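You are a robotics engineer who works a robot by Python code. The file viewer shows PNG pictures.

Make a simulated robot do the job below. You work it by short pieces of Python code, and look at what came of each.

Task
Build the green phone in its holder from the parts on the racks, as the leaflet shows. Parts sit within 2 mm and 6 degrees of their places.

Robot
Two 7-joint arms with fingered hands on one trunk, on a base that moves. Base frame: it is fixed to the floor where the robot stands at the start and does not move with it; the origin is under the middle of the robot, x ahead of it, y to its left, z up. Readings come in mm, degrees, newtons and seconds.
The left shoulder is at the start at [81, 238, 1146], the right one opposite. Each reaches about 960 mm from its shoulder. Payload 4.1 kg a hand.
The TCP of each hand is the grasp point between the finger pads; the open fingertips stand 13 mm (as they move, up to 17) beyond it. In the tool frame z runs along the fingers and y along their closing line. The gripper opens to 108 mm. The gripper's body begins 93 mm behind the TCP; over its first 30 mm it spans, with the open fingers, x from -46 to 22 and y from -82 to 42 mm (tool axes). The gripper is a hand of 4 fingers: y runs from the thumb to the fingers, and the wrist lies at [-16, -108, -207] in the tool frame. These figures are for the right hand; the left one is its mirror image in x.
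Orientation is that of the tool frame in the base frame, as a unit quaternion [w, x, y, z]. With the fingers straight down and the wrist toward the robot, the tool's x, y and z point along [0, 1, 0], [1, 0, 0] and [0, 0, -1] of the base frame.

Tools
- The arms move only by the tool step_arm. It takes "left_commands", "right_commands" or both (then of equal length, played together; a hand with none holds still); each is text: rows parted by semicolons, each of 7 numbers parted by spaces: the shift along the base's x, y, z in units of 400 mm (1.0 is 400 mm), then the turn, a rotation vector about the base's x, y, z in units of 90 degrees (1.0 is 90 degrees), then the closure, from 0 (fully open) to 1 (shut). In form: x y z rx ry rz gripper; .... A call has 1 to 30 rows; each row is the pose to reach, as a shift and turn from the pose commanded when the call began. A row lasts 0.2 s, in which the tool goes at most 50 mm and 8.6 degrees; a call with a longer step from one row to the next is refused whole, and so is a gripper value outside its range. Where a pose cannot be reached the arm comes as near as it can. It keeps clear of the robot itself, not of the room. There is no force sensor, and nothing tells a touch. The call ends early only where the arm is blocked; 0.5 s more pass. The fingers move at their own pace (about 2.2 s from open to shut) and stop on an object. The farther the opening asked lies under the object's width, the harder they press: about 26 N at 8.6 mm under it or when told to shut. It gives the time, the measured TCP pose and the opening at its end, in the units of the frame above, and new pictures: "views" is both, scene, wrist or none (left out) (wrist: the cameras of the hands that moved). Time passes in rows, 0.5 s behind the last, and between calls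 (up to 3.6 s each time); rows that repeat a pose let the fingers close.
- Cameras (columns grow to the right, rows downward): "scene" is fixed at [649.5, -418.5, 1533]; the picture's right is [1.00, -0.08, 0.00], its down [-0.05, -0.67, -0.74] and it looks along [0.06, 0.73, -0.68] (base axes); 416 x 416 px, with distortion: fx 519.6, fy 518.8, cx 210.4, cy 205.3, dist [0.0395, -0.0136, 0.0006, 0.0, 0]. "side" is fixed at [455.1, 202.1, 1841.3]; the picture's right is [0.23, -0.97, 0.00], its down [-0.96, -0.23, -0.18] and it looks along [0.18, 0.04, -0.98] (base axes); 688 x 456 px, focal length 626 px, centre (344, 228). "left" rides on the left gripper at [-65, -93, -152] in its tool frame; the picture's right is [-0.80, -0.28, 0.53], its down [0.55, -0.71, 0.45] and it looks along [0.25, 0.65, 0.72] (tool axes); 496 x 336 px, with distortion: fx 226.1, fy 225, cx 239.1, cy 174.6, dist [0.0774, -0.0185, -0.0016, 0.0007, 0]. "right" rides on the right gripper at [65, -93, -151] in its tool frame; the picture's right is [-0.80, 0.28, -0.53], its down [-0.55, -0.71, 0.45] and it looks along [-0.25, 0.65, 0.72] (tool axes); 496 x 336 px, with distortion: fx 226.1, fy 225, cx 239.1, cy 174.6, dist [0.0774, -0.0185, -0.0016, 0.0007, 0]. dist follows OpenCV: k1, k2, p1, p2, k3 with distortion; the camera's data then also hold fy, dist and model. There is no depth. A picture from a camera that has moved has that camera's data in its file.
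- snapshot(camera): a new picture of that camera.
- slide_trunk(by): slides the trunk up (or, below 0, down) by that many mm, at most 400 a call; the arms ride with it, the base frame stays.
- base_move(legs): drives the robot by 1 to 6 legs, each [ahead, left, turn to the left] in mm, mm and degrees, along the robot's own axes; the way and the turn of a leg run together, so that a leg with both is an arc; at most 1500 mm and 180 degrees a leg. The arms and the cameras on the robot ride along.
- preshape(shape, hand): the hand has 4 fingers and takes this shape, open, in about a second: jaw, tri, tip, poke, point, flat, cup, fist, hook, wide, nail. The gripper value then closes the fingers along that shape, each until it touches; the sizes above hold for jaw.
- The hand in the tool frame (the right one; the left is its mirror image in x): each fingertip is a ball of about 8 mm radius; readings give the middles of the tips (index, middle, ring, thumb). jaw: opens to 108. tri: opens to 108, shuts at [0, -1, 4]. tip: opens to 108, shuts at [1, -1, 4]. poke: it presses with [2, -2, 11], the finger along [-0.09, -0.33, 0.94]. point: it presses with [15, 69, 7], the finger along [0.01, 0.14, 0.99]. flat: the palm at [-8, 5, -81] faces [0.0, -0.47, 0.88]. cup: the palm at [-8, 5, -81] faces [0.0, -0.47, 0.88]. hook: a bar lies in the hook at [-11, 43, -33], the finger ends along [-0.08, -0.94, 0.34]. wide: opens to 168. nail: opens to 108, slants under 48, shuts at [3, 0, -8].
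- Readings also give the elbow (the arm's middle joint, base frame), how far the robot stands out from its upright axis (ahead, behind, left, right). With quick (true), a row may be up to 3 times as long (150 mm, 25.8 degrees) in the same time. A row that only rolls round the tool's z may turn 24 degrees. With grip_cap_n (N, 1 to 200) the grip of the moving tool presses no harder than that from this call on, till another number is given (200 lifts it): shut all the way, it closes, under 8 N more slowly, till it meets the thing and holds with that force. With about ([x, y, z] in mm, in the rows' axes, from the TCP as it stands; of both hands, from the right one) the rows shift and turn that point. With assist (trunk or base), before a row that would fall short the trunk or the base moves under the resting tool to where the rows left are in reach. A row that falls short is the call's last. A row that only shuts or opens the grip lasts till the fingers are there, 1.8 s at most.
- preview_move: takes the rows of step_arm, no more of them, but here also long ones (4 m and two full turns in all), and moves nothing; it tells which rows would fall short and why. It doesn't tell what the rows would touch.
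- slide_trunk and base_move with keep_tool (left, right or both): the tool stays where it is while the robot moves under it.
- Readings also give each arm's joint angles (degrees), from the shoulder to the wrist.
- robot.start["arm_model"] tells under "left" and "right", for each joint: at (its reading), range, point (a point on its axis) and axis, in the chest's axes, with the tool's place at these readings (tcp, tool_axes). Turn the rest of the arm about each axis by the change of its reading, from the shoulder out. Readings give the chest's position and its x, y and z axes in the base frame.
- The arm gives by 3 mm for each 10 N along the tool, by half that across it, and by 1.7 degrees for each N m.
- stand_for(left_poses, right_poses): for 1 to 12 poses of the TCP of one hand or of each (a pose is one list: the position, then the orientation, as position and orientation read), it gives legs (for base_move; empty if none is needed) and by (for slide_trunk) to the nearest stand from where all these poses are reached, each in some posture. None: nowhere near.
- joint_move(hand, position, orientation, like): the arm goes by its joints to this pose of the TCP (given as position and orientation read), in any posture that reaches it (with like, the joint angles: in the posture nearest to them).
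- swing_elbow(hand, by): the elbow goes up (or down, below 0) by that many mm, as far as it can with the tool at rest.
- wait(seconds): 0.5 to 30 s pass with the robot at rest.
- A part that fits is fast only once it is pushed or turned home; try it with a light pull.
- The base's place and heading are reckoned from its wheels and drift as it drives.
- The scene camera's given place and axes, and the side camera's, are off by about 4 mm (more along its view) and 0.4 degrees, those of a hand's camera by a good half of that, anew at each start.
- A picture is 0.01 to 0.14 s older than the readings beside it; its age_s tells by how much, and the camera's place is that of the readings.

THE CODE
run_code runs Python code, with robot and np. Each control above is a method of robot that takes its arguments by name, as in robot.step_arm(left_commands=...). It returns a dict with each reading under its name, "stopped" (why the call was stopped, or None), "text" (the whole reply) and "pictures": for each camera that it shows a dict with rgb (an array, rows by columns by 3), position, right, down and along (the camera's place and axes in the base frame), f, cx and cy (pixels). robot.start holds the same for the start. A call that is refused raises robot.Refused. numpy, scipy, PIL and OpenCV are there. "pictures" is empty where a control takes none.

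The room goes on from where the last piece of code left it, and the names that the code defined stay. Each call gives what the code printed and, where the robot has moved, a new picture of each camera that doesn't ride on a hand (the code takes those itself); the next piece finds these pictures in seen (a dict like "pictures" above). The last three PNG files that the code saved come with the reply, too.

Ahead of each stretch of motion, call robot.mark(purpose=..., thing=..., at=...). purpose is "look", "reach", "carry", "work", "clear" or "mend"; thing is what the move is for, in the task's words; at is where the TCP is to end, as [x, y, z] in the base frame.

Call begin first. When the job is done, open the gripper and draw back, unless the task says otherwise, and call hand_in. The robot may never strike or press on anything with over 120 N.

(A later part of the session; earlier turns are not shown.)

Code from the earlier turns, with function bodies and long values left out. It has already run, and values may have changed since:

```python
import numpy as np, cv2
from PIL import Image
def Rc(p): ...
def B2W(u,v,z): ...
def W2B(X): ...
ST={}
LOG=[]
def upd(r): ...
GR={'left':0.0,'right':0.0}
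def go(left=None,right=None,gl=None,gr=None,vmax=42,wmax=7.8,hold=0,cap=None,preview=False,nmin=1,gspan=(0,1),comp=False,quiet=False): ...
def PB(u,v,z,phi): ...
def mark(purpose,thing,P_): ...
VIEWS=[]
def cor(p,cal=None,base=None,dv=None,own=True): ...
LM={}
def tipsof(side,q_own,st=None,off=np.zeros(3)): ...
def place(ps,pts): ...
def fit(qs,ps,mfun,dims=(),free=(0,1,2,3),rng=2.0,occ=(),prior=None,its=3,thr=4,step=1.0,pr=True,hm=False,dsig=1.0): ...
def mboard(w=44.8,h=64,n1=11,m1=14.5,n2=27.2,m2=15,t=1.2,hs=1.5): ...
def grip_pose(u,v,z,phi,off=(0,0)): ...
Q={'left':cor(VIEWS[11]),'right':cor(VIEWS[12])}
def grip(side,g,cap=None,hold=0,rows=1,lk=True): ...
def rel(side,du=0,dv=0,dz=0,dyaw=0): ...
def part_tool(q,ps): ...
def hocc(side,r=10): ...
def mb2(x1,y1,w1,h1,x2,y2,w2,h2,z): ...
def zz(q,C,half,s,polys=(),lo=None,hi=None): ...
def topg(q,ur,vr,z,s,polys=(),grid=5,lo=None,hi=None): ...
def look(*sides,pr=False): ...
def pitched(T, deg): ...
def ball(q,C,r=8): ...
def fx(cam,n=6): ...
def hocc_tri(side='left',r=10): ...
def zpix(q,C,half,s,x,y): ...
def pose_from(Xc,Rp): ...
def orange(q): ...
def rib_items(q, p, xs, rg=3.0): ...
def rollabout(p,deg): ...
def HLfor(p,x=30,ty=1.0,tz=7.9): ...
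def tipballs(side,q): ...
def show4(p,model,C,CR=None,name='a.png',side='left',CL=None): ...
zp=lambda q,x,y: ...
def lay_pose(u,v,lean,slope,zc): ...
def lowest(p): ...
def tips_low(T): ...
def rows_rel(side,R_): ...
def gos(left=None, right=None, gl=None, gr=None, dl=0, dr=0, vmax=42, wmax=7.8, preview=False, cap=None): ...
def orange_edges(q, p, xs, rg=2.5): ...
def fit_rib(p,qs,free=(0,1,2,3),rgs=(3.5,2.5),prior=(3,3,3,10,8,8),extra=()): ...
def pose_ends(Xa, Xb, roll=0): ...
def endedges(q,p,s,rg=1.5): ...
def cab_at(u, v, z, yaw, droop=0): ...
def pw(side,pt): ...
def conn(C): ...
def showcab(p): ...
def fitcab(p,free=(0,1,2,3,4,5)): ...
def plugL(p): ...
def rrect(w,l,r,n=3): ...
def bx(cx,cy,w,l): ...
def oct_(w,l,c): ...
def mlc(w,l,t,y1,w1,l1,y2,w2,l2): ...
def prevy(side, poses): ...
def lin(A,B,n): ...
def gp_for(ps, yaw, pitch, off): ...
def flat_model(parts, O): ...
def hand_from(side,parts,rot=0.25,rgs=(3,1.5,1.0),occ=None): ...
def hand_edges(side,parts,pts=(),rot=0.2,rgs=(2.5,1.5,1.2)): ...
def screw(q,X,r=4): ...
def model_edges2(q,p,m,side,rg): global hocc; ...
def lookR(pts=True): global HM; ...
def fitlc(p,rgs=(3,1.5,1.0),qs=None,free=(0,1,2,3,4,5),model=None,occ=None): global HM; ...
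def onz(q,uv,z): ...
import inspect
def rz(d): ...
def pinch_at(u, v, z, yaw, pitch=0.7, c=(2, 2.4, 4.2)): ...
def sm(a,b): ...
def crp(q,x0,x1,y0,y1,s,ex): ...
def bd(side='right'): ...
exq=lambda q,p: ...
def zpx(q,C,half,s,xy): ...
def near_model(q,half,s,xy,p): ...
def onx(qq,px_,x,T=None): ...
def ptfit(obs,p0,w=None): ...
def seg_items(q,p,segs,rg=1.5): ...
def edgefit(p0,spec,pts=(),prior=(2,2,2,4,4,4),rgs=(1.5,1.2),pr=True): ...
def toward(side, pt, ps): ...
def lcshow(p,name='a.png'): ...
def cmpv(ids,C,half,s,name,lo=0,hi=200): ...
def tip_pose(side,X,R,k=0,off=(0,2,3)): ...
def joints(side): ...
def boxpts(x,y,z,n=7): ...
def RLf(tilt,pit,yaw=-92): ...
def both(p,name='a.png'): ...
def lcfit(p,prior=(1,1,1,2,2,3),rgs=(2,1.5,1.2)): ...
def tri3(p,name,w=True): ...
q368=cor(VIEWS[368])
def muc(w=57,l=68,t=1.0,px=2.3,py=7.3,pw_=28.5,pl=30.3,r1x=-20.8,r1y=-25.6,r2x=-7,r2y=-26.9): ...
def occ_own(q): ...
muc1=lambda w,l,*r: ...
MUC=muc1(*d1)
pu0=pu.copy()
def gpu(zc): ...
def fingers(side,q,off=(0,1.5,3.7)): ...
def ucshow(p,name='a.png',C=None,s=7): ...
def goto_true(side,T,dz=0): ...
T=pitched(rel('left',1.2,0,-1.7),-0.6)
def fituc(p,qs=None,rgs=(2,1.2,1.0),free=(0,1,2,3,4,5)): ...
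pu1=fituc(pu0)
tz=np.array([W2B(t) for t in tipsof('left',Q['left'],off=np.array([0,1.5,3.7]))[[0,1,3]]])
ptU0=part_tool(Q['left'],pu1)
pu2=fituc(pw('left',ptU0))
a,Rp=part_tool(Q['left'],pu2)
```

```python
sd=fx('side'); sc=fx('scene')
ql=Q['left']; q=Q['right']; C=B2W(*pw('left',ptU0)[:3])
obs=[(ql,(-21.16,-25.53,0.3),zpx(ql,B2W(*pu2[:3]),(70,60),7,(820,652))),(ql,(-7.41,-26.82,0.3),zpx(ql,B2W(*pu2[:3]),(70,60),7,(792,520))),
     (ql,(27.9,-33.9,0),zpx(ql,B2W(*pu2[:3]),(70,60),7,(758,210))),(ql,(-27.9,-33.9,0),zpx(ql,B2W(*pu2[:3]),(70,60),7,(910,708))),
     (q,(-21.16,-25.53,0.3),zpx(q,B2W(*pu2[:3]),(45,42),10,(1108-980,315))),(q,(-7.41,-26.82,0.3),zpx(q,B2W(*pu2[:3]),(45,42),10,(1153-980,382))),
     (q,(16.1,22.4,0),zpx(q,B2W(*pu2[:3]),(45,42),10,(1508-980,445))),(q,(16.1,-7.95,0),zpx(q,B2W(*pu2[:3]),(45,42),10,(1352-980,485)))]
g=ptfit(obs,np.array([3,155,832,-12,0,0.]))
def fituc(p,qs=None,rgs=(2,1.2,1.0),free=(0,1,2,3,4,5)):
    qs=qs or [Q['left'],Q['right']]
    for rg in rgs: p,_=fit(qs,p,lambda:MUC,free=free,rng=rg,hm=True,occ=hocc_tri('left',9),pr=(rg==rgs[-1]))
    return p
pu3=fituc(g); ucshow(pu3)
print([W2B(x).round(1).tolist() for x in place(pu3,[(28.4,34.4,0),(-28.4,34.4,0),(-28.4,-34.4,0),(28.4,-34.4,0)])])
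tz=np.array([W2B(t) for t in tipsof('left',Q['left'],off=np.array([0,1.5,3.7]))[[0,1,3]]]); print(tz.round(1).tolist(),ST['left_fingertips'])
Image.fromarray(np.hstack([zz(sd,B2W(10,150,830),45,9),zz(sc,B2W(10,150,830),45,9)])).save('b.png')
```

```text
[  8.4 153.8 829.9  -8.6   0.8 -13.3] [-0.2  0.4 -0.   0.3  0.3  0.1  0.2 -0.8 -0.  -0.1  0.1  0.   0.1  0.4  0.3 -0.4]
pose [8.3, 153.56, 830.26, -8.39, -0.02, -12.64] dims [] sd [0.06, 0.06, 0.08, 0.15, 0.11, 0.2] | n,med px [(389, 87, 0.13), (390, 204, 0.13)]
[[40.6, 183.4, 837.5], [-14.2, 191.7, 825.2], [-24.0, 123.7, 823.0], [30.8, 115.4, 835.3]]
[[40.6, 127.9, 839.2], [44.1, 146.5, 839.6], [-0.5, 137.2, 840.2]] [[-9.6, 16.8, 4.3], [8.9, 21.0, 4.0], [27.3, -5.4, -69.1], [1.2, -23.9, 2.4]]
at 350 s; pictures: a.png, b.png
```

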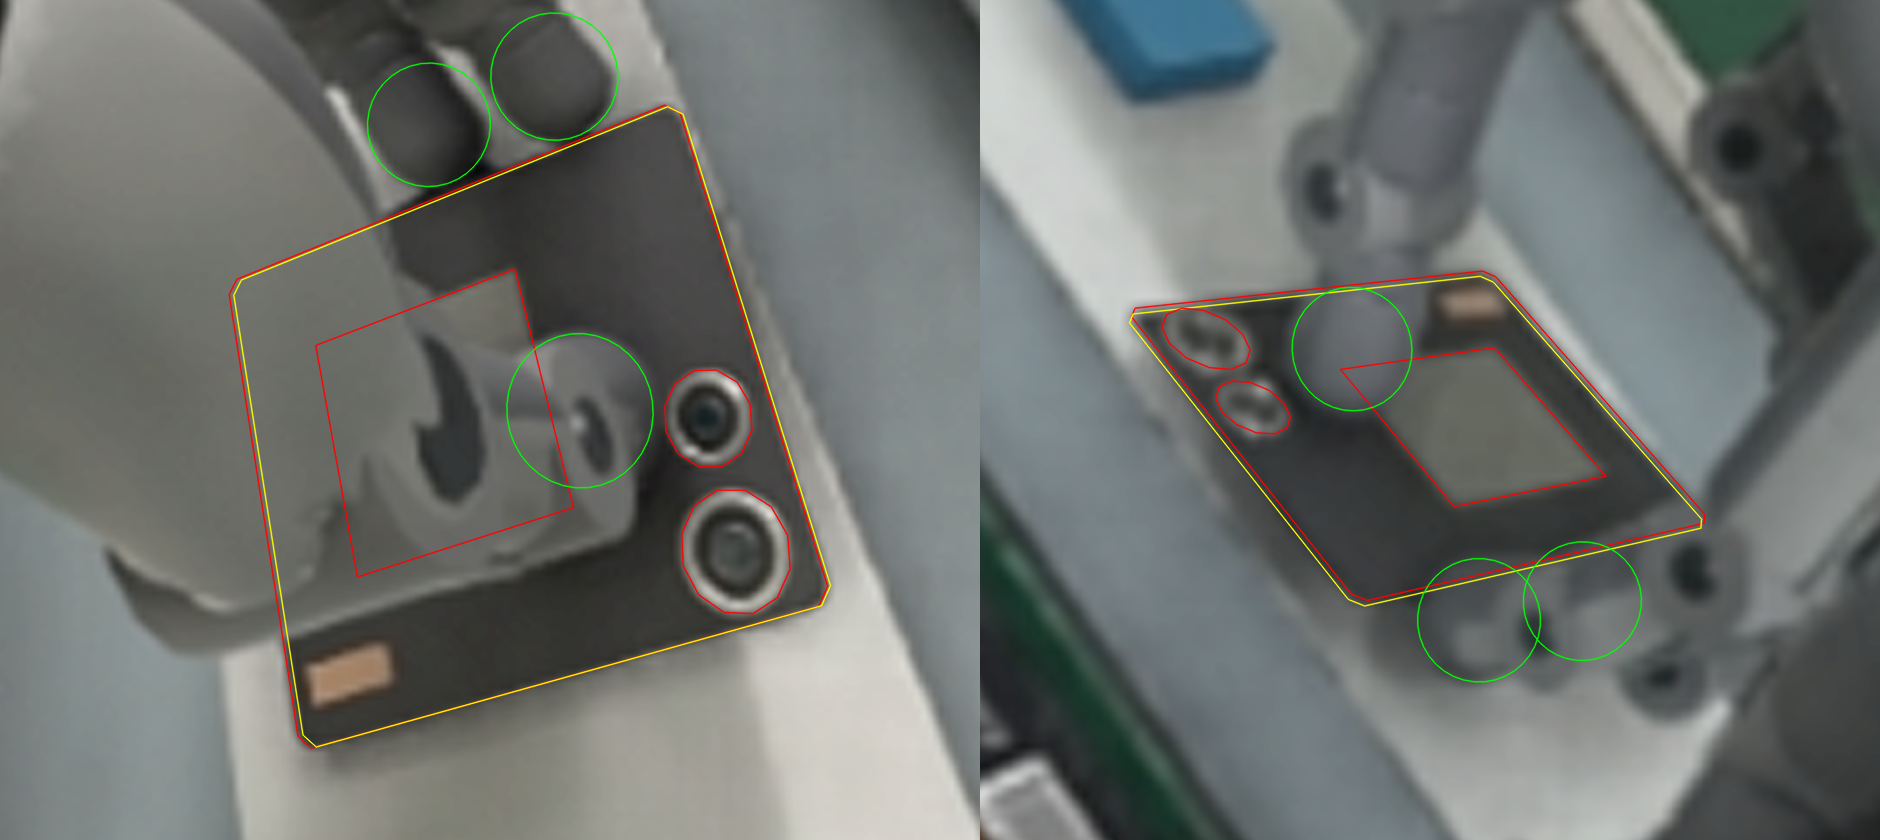

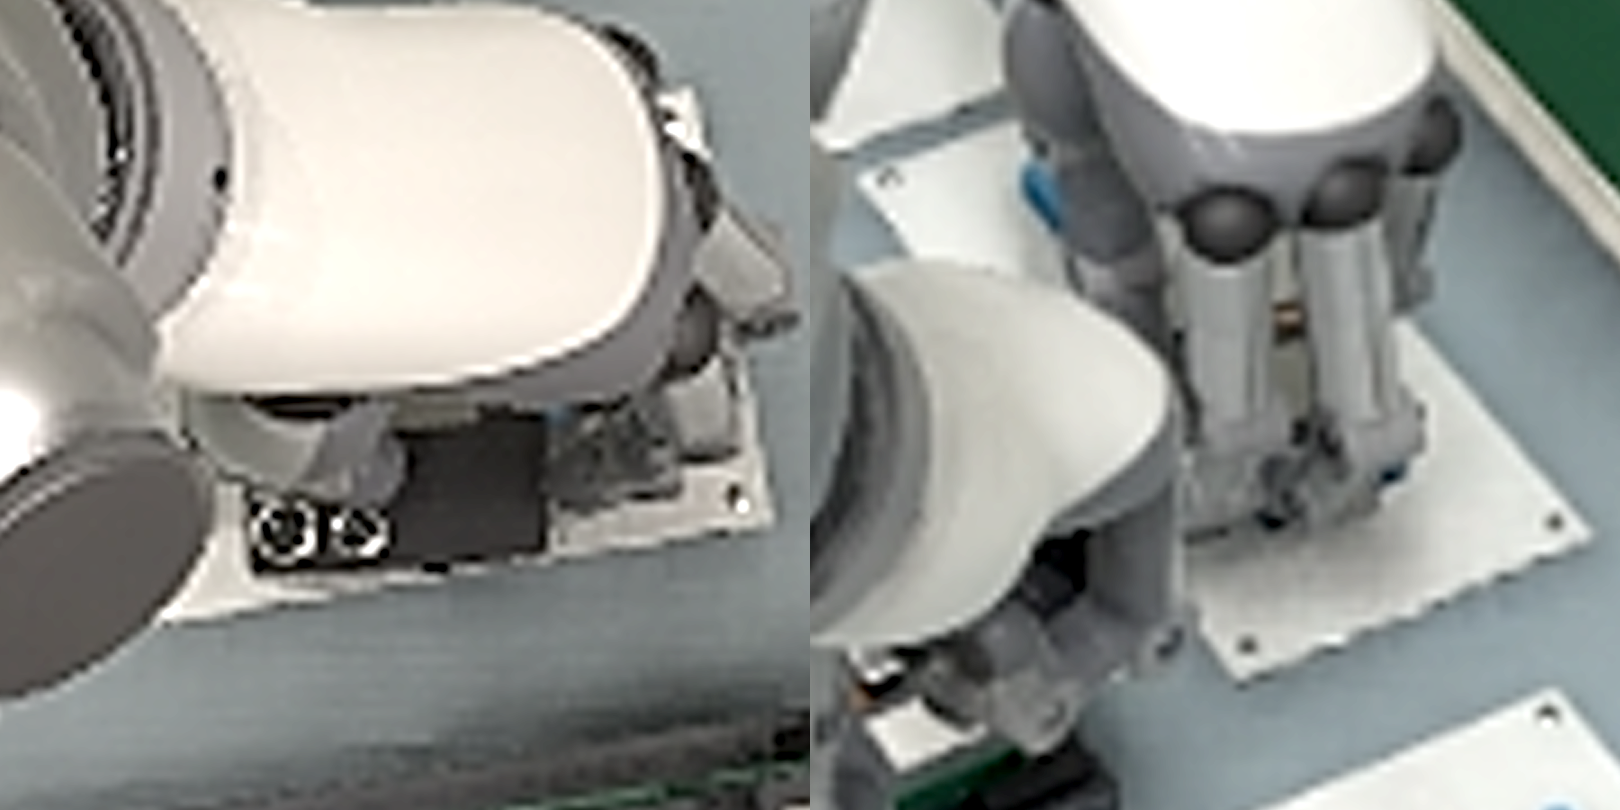

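```python
last=None
for i,(st,cm,gr) in enumerate(LOG):
    if st['clock']>110: break
    print(i,st['clock'],'L',st['left_shape'],st['left_opening'],round(gr['left'],2),W2B(np.array(st['left_position'])).round(0).tolist(),st['left_fingertips'][0],st['left_fingertips'][3],'| R',st['right_shape'],st['right_opening'],round(gr['right'],2),W2B(np.array(st['right_position'])).round(0).tolist())
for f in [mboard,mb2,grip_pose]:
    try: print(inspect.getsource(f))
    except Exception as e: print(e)
```

```text
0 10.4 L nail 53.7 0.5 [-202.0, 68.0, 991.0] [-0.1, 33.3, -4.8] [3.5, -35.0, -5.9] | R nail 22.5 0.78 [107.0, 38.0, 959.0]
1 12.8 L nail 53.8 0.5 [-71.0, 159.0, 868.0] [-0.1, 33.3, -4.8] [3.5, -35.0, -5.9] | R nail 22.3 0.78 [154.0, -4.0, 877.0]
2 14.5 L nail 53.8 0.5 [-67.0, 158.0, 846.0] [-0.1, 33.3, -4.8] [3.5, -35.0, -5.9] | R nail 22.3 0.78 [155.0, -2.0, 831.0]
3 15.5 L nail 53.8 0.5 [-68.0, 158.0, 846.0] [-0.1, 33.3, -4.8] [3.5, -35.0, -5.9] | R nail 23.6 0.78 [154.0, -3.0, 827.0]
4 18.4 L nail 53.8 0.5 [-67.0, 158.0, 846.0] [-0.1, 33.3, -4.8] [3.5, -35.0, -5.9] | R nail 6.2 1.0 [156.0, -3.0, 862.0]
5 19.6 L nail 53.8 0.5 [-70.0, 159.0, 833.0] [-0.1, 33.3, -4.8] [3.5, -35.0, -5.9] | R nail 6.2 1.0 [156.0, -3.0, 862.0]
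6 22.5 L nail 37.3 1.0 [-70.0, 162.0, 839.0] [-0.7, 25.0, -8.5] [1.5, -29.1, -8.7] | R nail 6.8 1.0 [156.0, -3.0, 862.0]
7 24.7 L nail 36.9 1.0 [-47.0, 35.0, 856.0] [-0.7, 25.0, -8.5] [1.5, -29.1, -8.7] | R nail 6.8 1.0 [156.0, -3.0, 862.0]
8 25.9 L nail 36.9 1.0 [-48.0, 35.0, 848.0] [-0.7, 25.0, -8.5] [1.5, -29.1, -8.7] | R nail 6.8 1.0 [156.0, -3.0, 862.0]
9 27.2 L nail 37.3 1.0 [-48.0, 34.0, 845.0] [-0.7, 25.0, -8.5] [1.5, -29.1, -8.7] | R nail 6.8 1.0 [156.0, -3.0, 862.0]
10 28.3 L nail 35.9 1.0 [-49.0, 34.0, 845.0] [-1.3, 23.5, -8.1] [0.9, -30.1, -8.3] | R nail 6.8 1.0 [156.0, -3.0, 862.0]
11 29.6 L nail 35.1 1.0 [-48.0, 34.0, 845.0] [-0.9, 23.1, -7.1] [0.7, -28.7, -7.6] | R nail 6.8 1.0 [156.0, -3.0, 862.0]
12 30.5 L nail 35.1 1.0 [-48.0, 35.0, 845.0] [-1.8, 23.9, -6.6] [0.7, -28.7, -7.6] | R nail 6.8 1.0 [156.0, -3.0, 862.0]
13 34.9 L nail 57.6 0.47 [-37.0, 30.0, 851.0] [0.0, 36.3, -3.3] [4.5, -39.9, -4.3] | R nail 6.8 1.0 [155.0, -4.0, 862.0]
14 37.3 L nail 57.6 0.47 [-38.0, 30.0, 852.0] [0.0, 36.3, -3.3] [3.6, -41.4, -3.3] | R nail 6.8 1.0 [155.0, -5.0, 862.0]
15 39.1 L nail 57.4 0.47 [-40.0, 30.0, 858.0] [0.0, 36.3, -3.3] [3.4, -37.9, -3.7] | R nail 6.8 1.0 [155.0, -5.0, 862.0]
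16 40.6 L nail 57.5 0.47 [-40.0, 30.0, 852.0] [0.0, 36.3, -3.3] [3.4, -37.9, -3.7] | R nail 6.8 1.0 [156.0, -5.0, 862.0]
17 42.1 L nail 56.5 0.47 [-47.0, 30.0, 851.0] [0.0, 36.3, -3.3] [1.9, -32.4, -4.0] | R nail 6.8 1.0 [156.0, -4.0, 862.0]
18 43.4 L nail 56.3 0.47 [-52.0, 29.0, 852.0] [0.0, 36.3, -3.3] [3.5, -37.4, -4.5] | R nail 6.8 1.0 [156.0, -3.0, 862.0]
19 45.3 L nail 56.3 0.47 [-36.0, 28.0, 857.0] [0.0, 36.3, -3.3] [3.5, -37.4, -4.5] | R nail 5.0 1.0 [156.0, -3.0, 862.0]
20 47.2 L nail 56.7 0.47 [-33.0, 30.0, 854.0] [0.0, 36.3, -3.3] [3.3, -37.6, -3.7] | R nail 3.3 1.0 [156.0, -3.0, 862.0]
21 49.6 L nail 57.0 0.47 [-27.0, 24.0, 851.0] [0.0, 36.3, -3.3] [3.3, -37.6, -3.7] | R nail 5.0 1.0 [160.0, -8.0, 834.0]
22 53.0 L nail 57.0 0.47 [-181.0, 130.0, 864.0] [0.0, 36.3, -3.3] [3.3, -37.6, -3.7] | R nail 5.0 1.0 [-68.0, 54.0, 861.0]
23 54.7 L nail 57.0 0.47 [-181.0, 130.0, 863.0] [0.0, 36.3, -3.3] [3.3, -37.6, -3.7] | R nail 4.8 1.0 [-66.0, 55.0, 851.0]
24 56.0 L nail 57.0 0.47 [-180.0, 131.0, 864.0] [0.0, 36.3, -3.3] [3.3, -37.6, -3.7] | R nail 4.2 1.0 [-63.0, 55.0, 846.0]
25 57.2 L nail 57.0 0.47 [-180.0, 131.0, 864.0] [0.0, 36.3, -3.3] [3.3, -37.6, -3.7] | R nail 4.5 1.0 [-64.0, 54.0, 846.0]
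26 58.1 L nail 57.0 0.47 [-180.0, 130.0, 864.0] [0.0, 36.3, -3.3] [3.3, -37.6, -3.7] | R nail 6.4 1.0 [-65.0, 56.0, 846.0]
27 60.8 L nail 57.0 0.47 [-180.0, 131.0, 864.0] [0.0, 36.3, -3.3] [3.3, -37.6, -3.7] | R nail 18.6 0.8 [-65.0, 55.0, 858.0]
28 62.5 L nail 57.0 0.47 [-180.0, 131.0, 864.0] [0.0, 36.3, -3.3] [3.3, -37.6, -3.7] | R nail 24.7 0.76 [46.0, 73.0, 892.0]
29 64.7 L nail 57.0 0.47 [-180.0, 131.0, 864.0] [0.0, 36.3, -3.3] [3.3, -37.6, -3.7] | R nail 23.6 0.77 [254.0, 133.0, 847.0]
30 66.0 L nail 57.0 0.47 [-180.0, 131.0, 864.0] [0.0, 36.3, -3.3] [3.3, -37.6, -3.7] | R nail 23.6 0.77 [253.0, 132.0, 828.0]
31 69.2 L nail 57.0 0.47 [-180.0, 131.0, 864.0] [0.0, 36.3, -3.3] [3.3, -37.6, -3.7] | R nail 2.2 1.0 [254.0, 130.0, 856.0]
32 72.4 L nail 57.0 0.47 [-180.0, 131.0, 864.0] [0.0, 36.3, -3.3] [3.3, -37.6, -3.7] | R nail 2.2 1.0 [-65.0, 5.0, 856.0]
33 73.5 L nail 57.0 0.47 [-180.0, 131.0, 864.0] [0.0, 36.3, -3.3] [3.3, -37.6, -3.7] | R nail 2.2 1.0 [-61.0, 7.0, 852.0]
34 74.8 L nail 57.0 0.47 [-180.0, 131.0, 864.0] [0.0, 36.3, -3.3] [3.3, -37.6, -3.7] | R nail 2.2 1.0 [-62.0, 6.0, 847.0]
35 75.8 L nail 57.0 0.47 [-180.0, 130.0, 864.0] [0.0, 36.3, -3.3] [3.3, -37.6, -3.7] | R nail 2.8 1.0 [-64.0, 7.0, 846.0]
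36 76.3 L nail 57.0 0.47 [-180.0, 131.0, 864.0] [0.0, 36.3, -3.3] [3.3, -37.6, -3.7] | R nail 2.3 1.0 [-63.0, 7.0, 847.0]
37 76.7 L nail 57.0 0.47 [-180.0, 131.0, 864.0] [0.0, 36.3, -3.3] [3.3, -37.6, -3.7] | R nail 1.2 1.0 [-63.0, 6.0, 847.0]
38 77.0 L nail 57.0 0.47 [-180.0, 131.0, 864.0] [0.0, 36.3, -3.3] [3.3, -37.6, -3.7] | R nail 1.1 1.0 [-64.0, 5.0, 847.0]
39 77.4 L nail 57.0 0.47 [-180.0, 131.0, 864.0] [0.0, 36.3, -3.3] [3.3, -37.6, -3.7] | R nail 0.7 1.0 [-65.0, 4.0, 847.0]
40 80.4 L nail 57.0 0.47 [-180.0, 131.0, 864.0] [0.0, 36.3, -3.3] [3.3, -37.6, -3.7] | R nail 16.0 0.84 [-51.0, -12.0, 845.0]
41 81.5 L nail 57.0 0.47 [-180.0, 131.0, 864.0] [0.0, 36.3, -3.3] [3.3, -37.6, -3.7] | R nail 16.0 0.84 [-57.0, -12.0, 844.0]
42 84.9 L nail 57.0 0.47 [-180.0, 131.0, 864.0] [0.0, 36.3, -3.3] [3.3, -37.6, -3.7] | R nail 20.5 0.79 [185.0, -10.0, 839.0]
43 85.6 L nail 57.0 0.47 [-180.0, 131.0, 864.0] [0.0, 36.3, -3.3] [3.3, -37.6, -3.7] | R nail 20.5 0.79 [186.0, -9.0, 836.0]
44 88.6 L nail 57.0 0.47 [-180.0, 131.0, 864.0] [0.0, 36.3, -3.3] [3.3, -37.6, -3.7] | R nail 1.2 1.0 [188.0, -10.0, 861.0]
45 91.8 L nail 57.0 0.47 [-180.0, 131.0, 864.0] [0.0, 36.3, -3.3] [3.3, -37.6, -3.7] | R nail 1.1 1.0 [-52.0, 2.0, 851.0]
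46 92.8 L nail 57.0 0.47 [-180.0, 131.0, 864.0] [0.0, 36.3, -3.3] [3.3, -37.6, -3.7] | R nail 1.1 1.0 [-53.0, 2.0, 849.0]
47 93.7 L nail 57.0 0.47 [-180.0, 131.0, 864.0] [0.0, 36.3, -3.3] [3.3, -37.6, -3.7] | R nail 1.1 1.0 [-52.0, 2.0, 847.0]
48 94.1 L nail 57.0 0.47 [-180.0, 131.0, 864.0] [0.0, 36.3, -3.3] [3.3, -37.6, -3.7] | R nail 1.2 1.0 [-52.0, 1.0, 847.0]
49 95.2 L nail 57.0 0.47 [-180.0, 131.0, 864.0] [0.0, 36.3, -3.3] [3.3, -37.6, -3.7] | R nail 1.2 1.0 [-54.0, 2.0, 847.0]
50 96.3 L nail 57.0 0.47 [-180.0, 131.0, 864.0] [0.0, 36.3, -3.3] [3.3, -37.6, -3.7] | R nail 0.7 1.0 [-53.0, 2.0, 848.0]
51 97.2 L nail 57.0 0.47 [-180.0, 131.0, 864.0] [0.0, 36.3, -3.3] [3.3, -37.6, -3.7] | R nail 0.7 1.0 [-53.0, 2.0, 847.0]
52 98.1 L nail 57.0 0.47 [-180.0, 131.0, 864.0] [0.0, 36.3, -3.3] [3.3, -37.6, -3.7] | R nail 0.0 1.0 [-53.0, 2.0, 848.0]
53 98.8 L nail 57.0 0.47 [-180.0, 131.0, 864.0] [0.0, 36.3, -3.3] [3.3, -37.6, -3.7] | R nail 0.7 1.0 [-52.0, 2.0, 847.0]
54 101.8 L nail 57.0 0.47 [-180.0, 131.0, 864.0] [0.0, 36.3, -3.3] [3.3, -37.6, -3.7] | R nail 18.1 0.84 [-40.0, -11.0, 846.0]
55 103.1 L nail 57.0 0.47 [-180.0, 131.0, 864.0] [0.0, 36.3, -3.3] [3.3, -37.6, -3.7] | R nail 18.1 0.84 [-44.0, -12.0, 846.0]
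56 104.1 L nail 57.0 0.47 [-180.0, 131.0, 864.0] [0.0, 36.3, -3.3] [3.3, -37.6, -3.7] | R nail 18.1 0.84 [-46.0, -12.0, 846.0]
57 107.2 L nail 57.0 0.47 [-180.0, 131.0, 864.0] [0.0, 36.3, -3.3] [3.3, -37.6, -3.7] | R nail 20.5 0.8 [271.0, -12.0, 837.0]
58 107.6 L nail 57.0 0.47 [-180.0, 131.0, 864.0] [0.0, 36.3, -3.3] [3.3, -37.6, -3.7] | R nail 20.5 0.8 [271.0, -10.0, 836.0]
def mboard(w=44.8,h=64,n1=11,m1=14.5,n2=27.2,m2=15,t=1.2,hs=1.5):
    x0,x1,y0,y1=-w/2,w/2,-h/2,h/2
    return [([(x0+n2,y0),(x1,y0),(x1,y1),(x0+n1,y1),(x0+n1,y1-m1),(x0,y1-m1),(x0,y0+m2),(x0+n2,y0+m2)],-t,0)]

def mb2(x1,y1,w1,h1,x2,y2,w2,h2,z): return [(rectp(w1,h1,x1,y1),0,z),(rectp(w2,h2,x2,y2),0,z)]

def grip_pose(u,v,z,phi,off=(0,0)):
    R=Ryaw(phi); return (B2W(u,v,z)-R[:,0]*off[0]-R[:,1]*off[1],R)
at 350 s; pictures: none, as the robot has not moved
```

```python
def fz(i,side,k,own,half=20,s=15,lo=0,hi=200):
    q=cor(VIEWS[i]); qo=cor(VIEWS[own]); t=tipsof(side,qo,st=VIEWS[own]['st'],off=np.array([0,1.5,3.7]))[k]
    return zz(q,t,half,s,[(ball(q,t),(0,255,0))],lo=lo,hi=hi)
row1=np.hstack([fz(380,'right',0,381),fz(380,'right',3,381),fz(380,'left',3,380)])
row2=np.hstack([fz(379,'left',0,375),fz(368,'left',0,368),fz(380,'left',0,380)])
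Image.fromarray(np.vstack([row1,row2])).save('a.png')
print([(p['id'],p['cam'],round(p['t']),p['st']['left_opening']) for p in VIEWS if p['cam']=='right' and p['t']<70 and 'st' in p])
```

```text
[(1, 'right', 10, 53.7), (10, 'right', 13, 53.8), (12, 'right', 14, 53.8), (14, 'right', 16, 53.8), (16, 'right', 16, 53.8), (18, 'right', 18, 53.8), (19, 'right', 18, 53.8), (21, 'right', 20, 53.8), (23, 'right', 21, 38.1), (25, 'right', 22, 37.3), (27, 'right', 25, 36.9), (29, 'right', 26, 36.9), (31, 'right', 27, 37.3), (33, 'right', 28, 35.9), (35, 'right', 30, 35.1), (37, 'right', 30, 35.1), (39, 'right', 32, 45.6), (41, 'right', 33, 56.4), (43, 'right', 35, 57.6), (45, 'right', 37, 57.6), (47, 'right', 39, 57.4), (49, 'right', 41, 57.5), (52, 'right', 42, 56.5), (54, 'right', 43, 56.3), (56, 'right', 45, 56.3), (58, 'right', 47, 56.7), (60, 'right', 50, 57.0), (62, 'right', 53, 57.0), (64, 'right', 55, 57.0), (66, 'right', 56, 57.0), (68, 'right', 57, 57.0), (70, 'right', 58, 57.0), (72, 'right', 61, 57.0), (73, 'right', 62, 57.0), (75, 'right', 65, 57.0), (76, 'right', 66, 57.0), (78, 'right', 68, 57.0), (79, 'right', 69, 57.0)]
at 350 s; pictures: a.png
```

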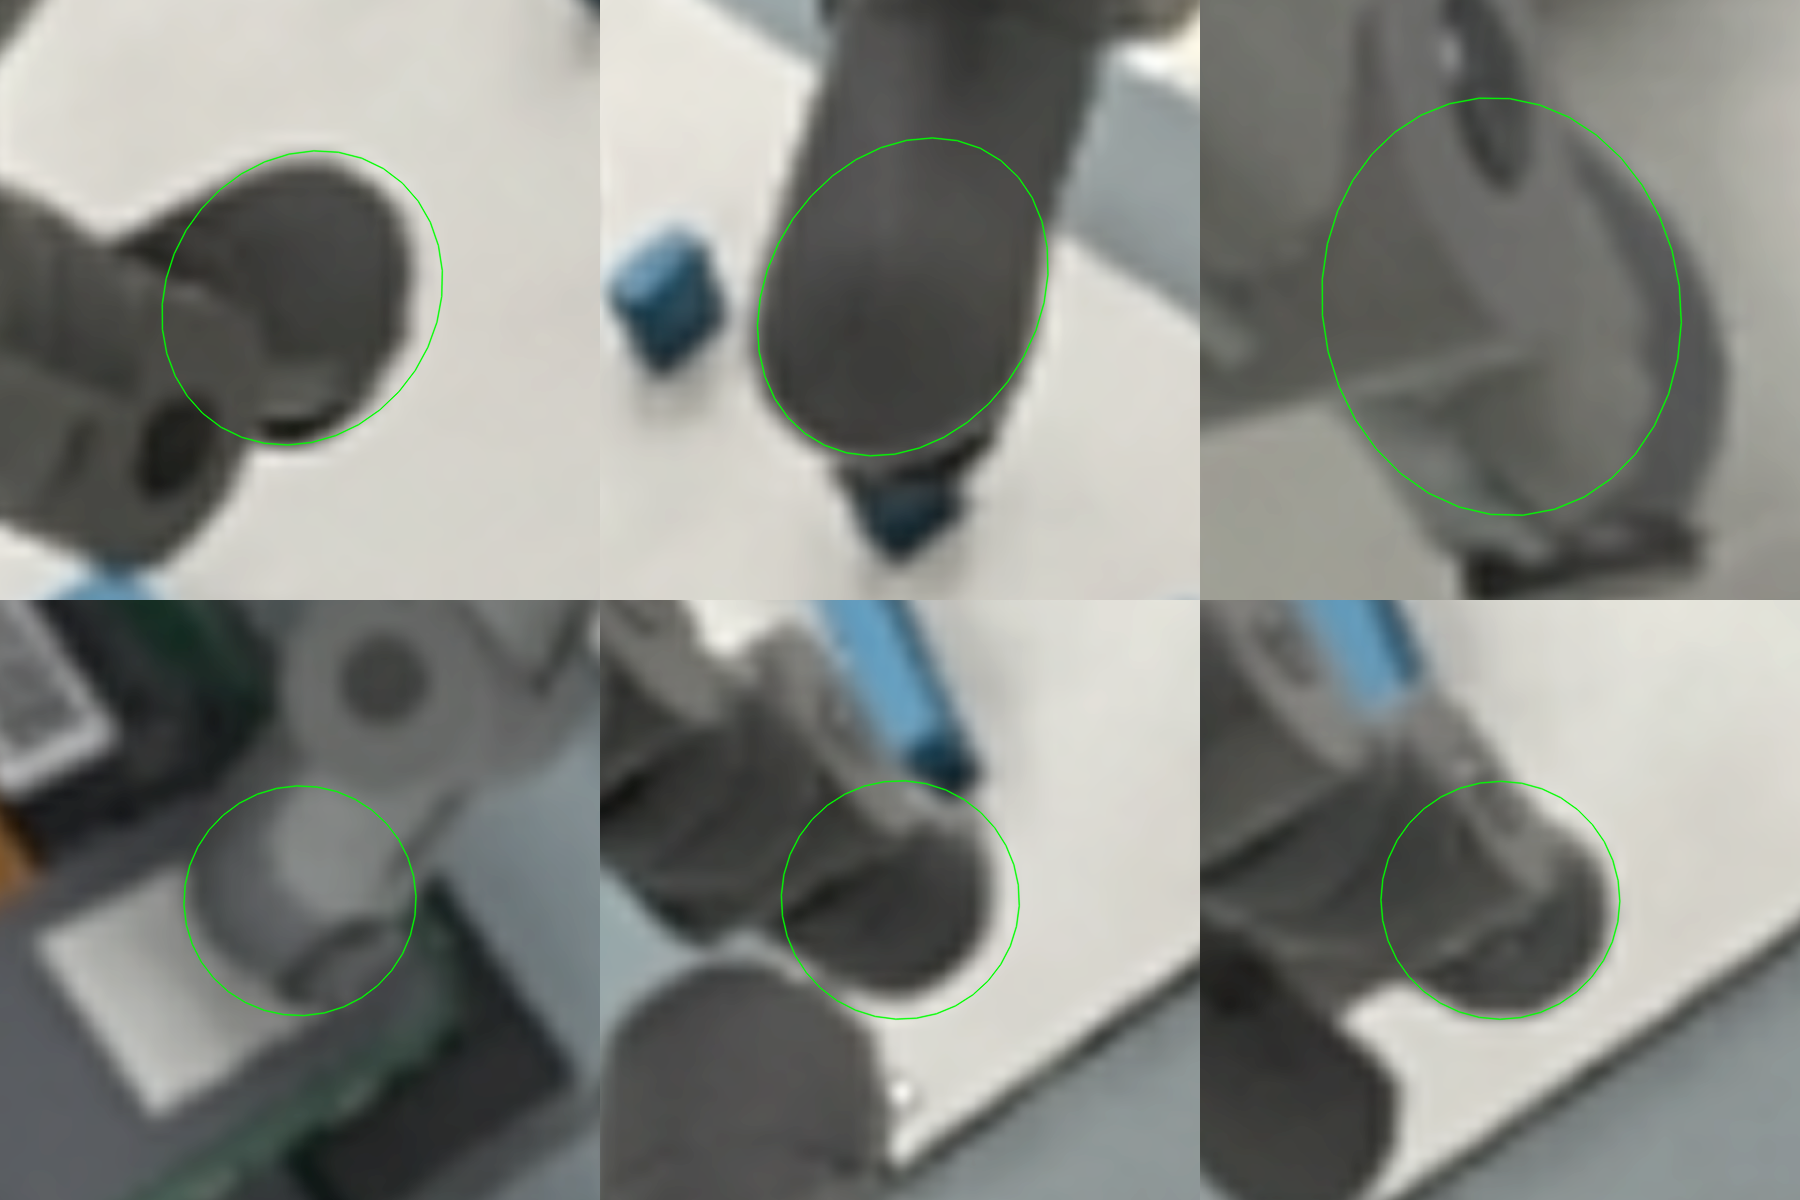

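```python
sd=fx('side',10); sc=fx('scene',10); look('left','right'); print(ST['clock'])
pu3=fituc(pu3)
rng_=((-95,75),(110,205))
Image.fromarray(np.vstack([topg(sd,*rng_,831.1,8,grid=10,lo=0,hi=200)])).save('a.png')
Image.fromarray(np.hstack([zz(Q['right'],B2W(30,145,830),28,16,lo=0,hi=140),zz(sc,B2W(30,145,830),28,16,lo=0,hi=200)])).save('b.png')
Image.fromarray(np.hstack([topg(q368,(-95,-40),(125,190),831.1,8,grid=10,lo=0,hi=200),topg(cor(VIEWS[369]),(-25,60),(120,185),831.1,8,grid=10,lo=0,hi=200)])).save('c.png')
```

```text
#391 left [21.74, 136.87, 846.86] yaw -87.95 tilt 0.14 -1.23 | true-cmd [-2.53, -0.69, 2.23] open 30.7 [-9.6, 16.8, 4.3] [1.2, -23.9, 2.4] [n 21 med 0.05 sd 0.23 ph [0.4, -0.15, 0.05]]
#392 right [111.01, 25.5, 883.4] yaw 27.99 tilt 0.02 -0.11 | true-cmd [-0.99, -2.5, -1.6] open 20.8 [1.9, 18.1, -6.9] [0.1, -18.8, -9.6] [n 50 med 0.08 sd 0.16 ph [0.4, -0.15, 0.05]]
343.0
pose [8.3, 153.54, 830.28, -8.5, 0.01, -12.73] dims [] sd [0.06, 0.06, 0.08, 0.15, 0.11, 0.2] | n,med px [(391, 89, 0.14), (392, 203, 0.12)]
at 358 s; pictures: a.png, b.png, c.png
```

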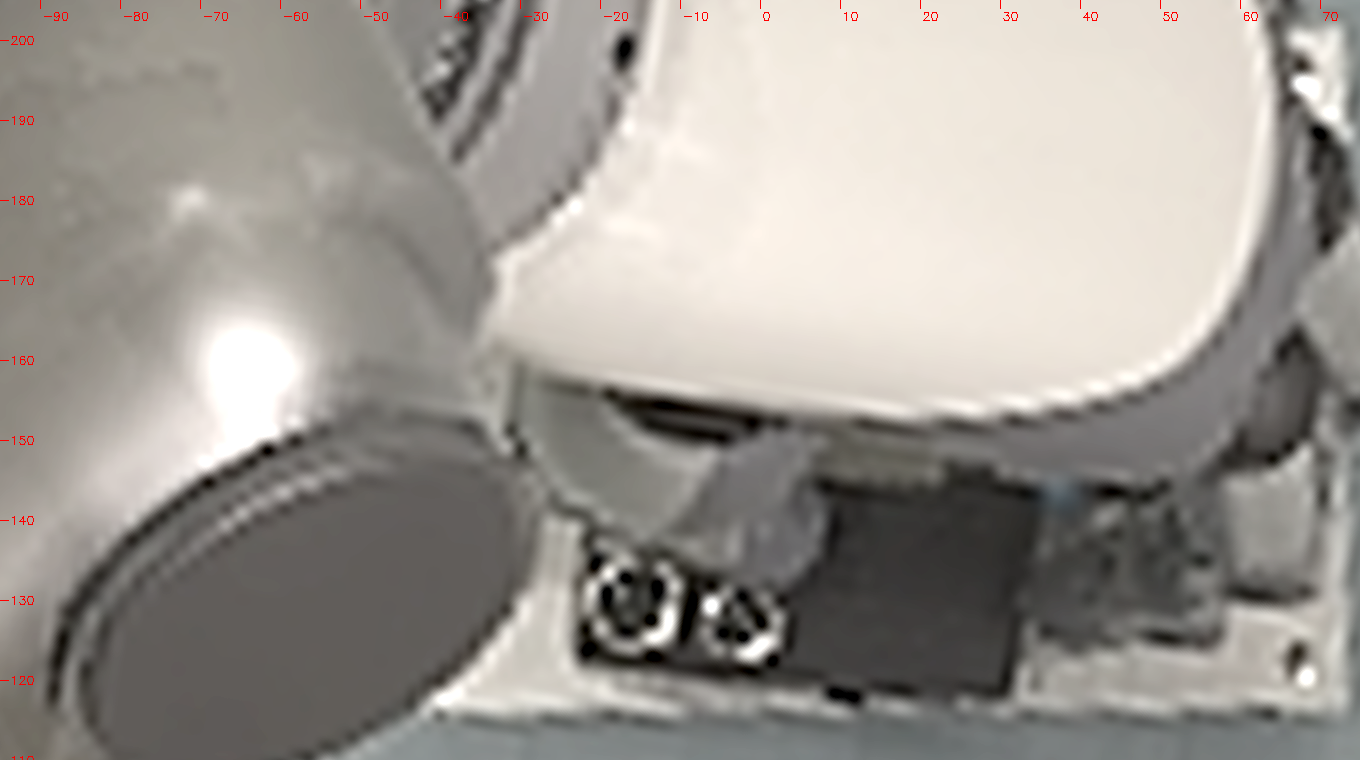

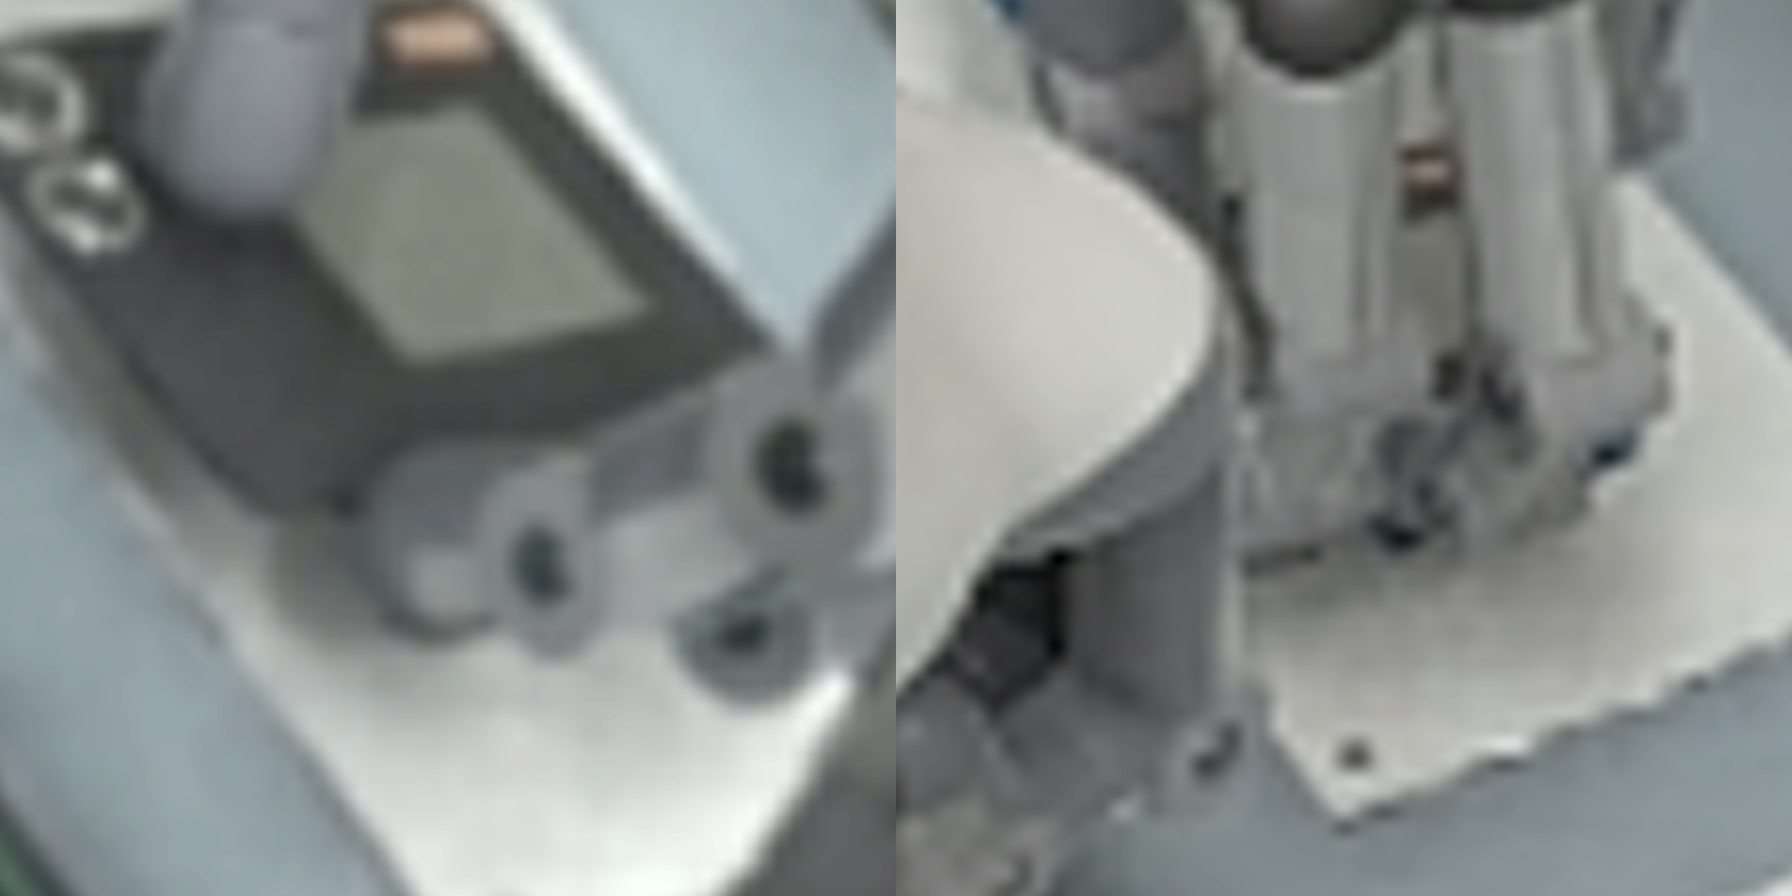

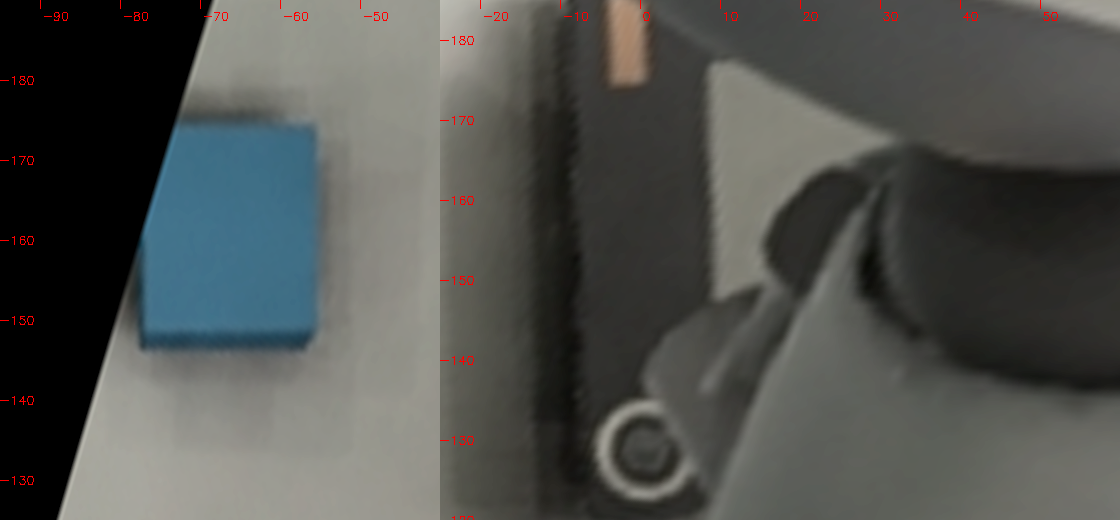

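```python
mark('mend','upper cover: grip it anew with the nails',PB(8,154,835,-98.5))
GR['left']=0.72
rows_rel('left',[(0,0,2.5,0.68),(-1,2,8,0.6),(-4,7,15,0.5),(-8,13,19,0.4),(-10,16,20,0.35)])
r=upd(robot.preshape(shape='nail',hand='left')); GR['left']=0
look('left','right'); sd=fx('side'); sc=fx('scene')
print(ST['left_fingertips'])
pu4=fituc(pu3); ucshow(pu4)
print([W2B(x).round(1).tolist() for x in place(pu4,[(28.4,34.4,0),(-28.4,34.4,0),(-28.4,-34.4,0),(28.4,-34.4,0)])])
Image.fromarray(np.hstack([topg(Q['right'],(-30,60),(110,200),831.1,8,grid=10,lo=0,hi=200),topg(sc,(-30,60),(110,200),831.1,8,grid=10,lo=0,hi=200)])).save('b.png')
```

```text
#393 left [11.66, 152.32, 865.56] yaw -87.90 tilt 0.11 -1.10 | true-cmd [-2.62, -1.24, 0.94] open 104.7 [-0.5, 60.1, 3.7] [7.2, -60.2, 1.9] [n 32 med 0.06 sd 0.24 ph [0.4, -0.15, 0.05]]
#394 right [110.86, 25.6, 883.39] yaw 27.99 tilt 0.03 -0.13 | true-cmd [-1.14, -2.4, -1.61] open 20.8 [1.9, 18.1, -6.9] [0.1, -18.8, -9.6] [n 45 med 0.08 sd 0.16 ph [0.4, -0.15, 0.05]]
[[-0.5, 60.1, 3.7], [8.9, -3.8, -45.9], [26.4, -7.8, -60.9], [7.2, -60.2, 1.9]]
pose [8.24, 153.58, 830.29, -8.57, -0.1, -12.81] dims [] sd [0.03, 0.04, 0.05, 0.08, 0.09, 0.11] | n,med px [(393, 186, 0.12), (394, 357, 0.12)]
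[[40.6, 183.4, 837.6], [-14.1, 191.8, 825.1], [-24.1, 123.8, 823.0], [30.6, 115.3, 835.4]]
at 361 s; pictures: scene, side, a.png, b.png
```

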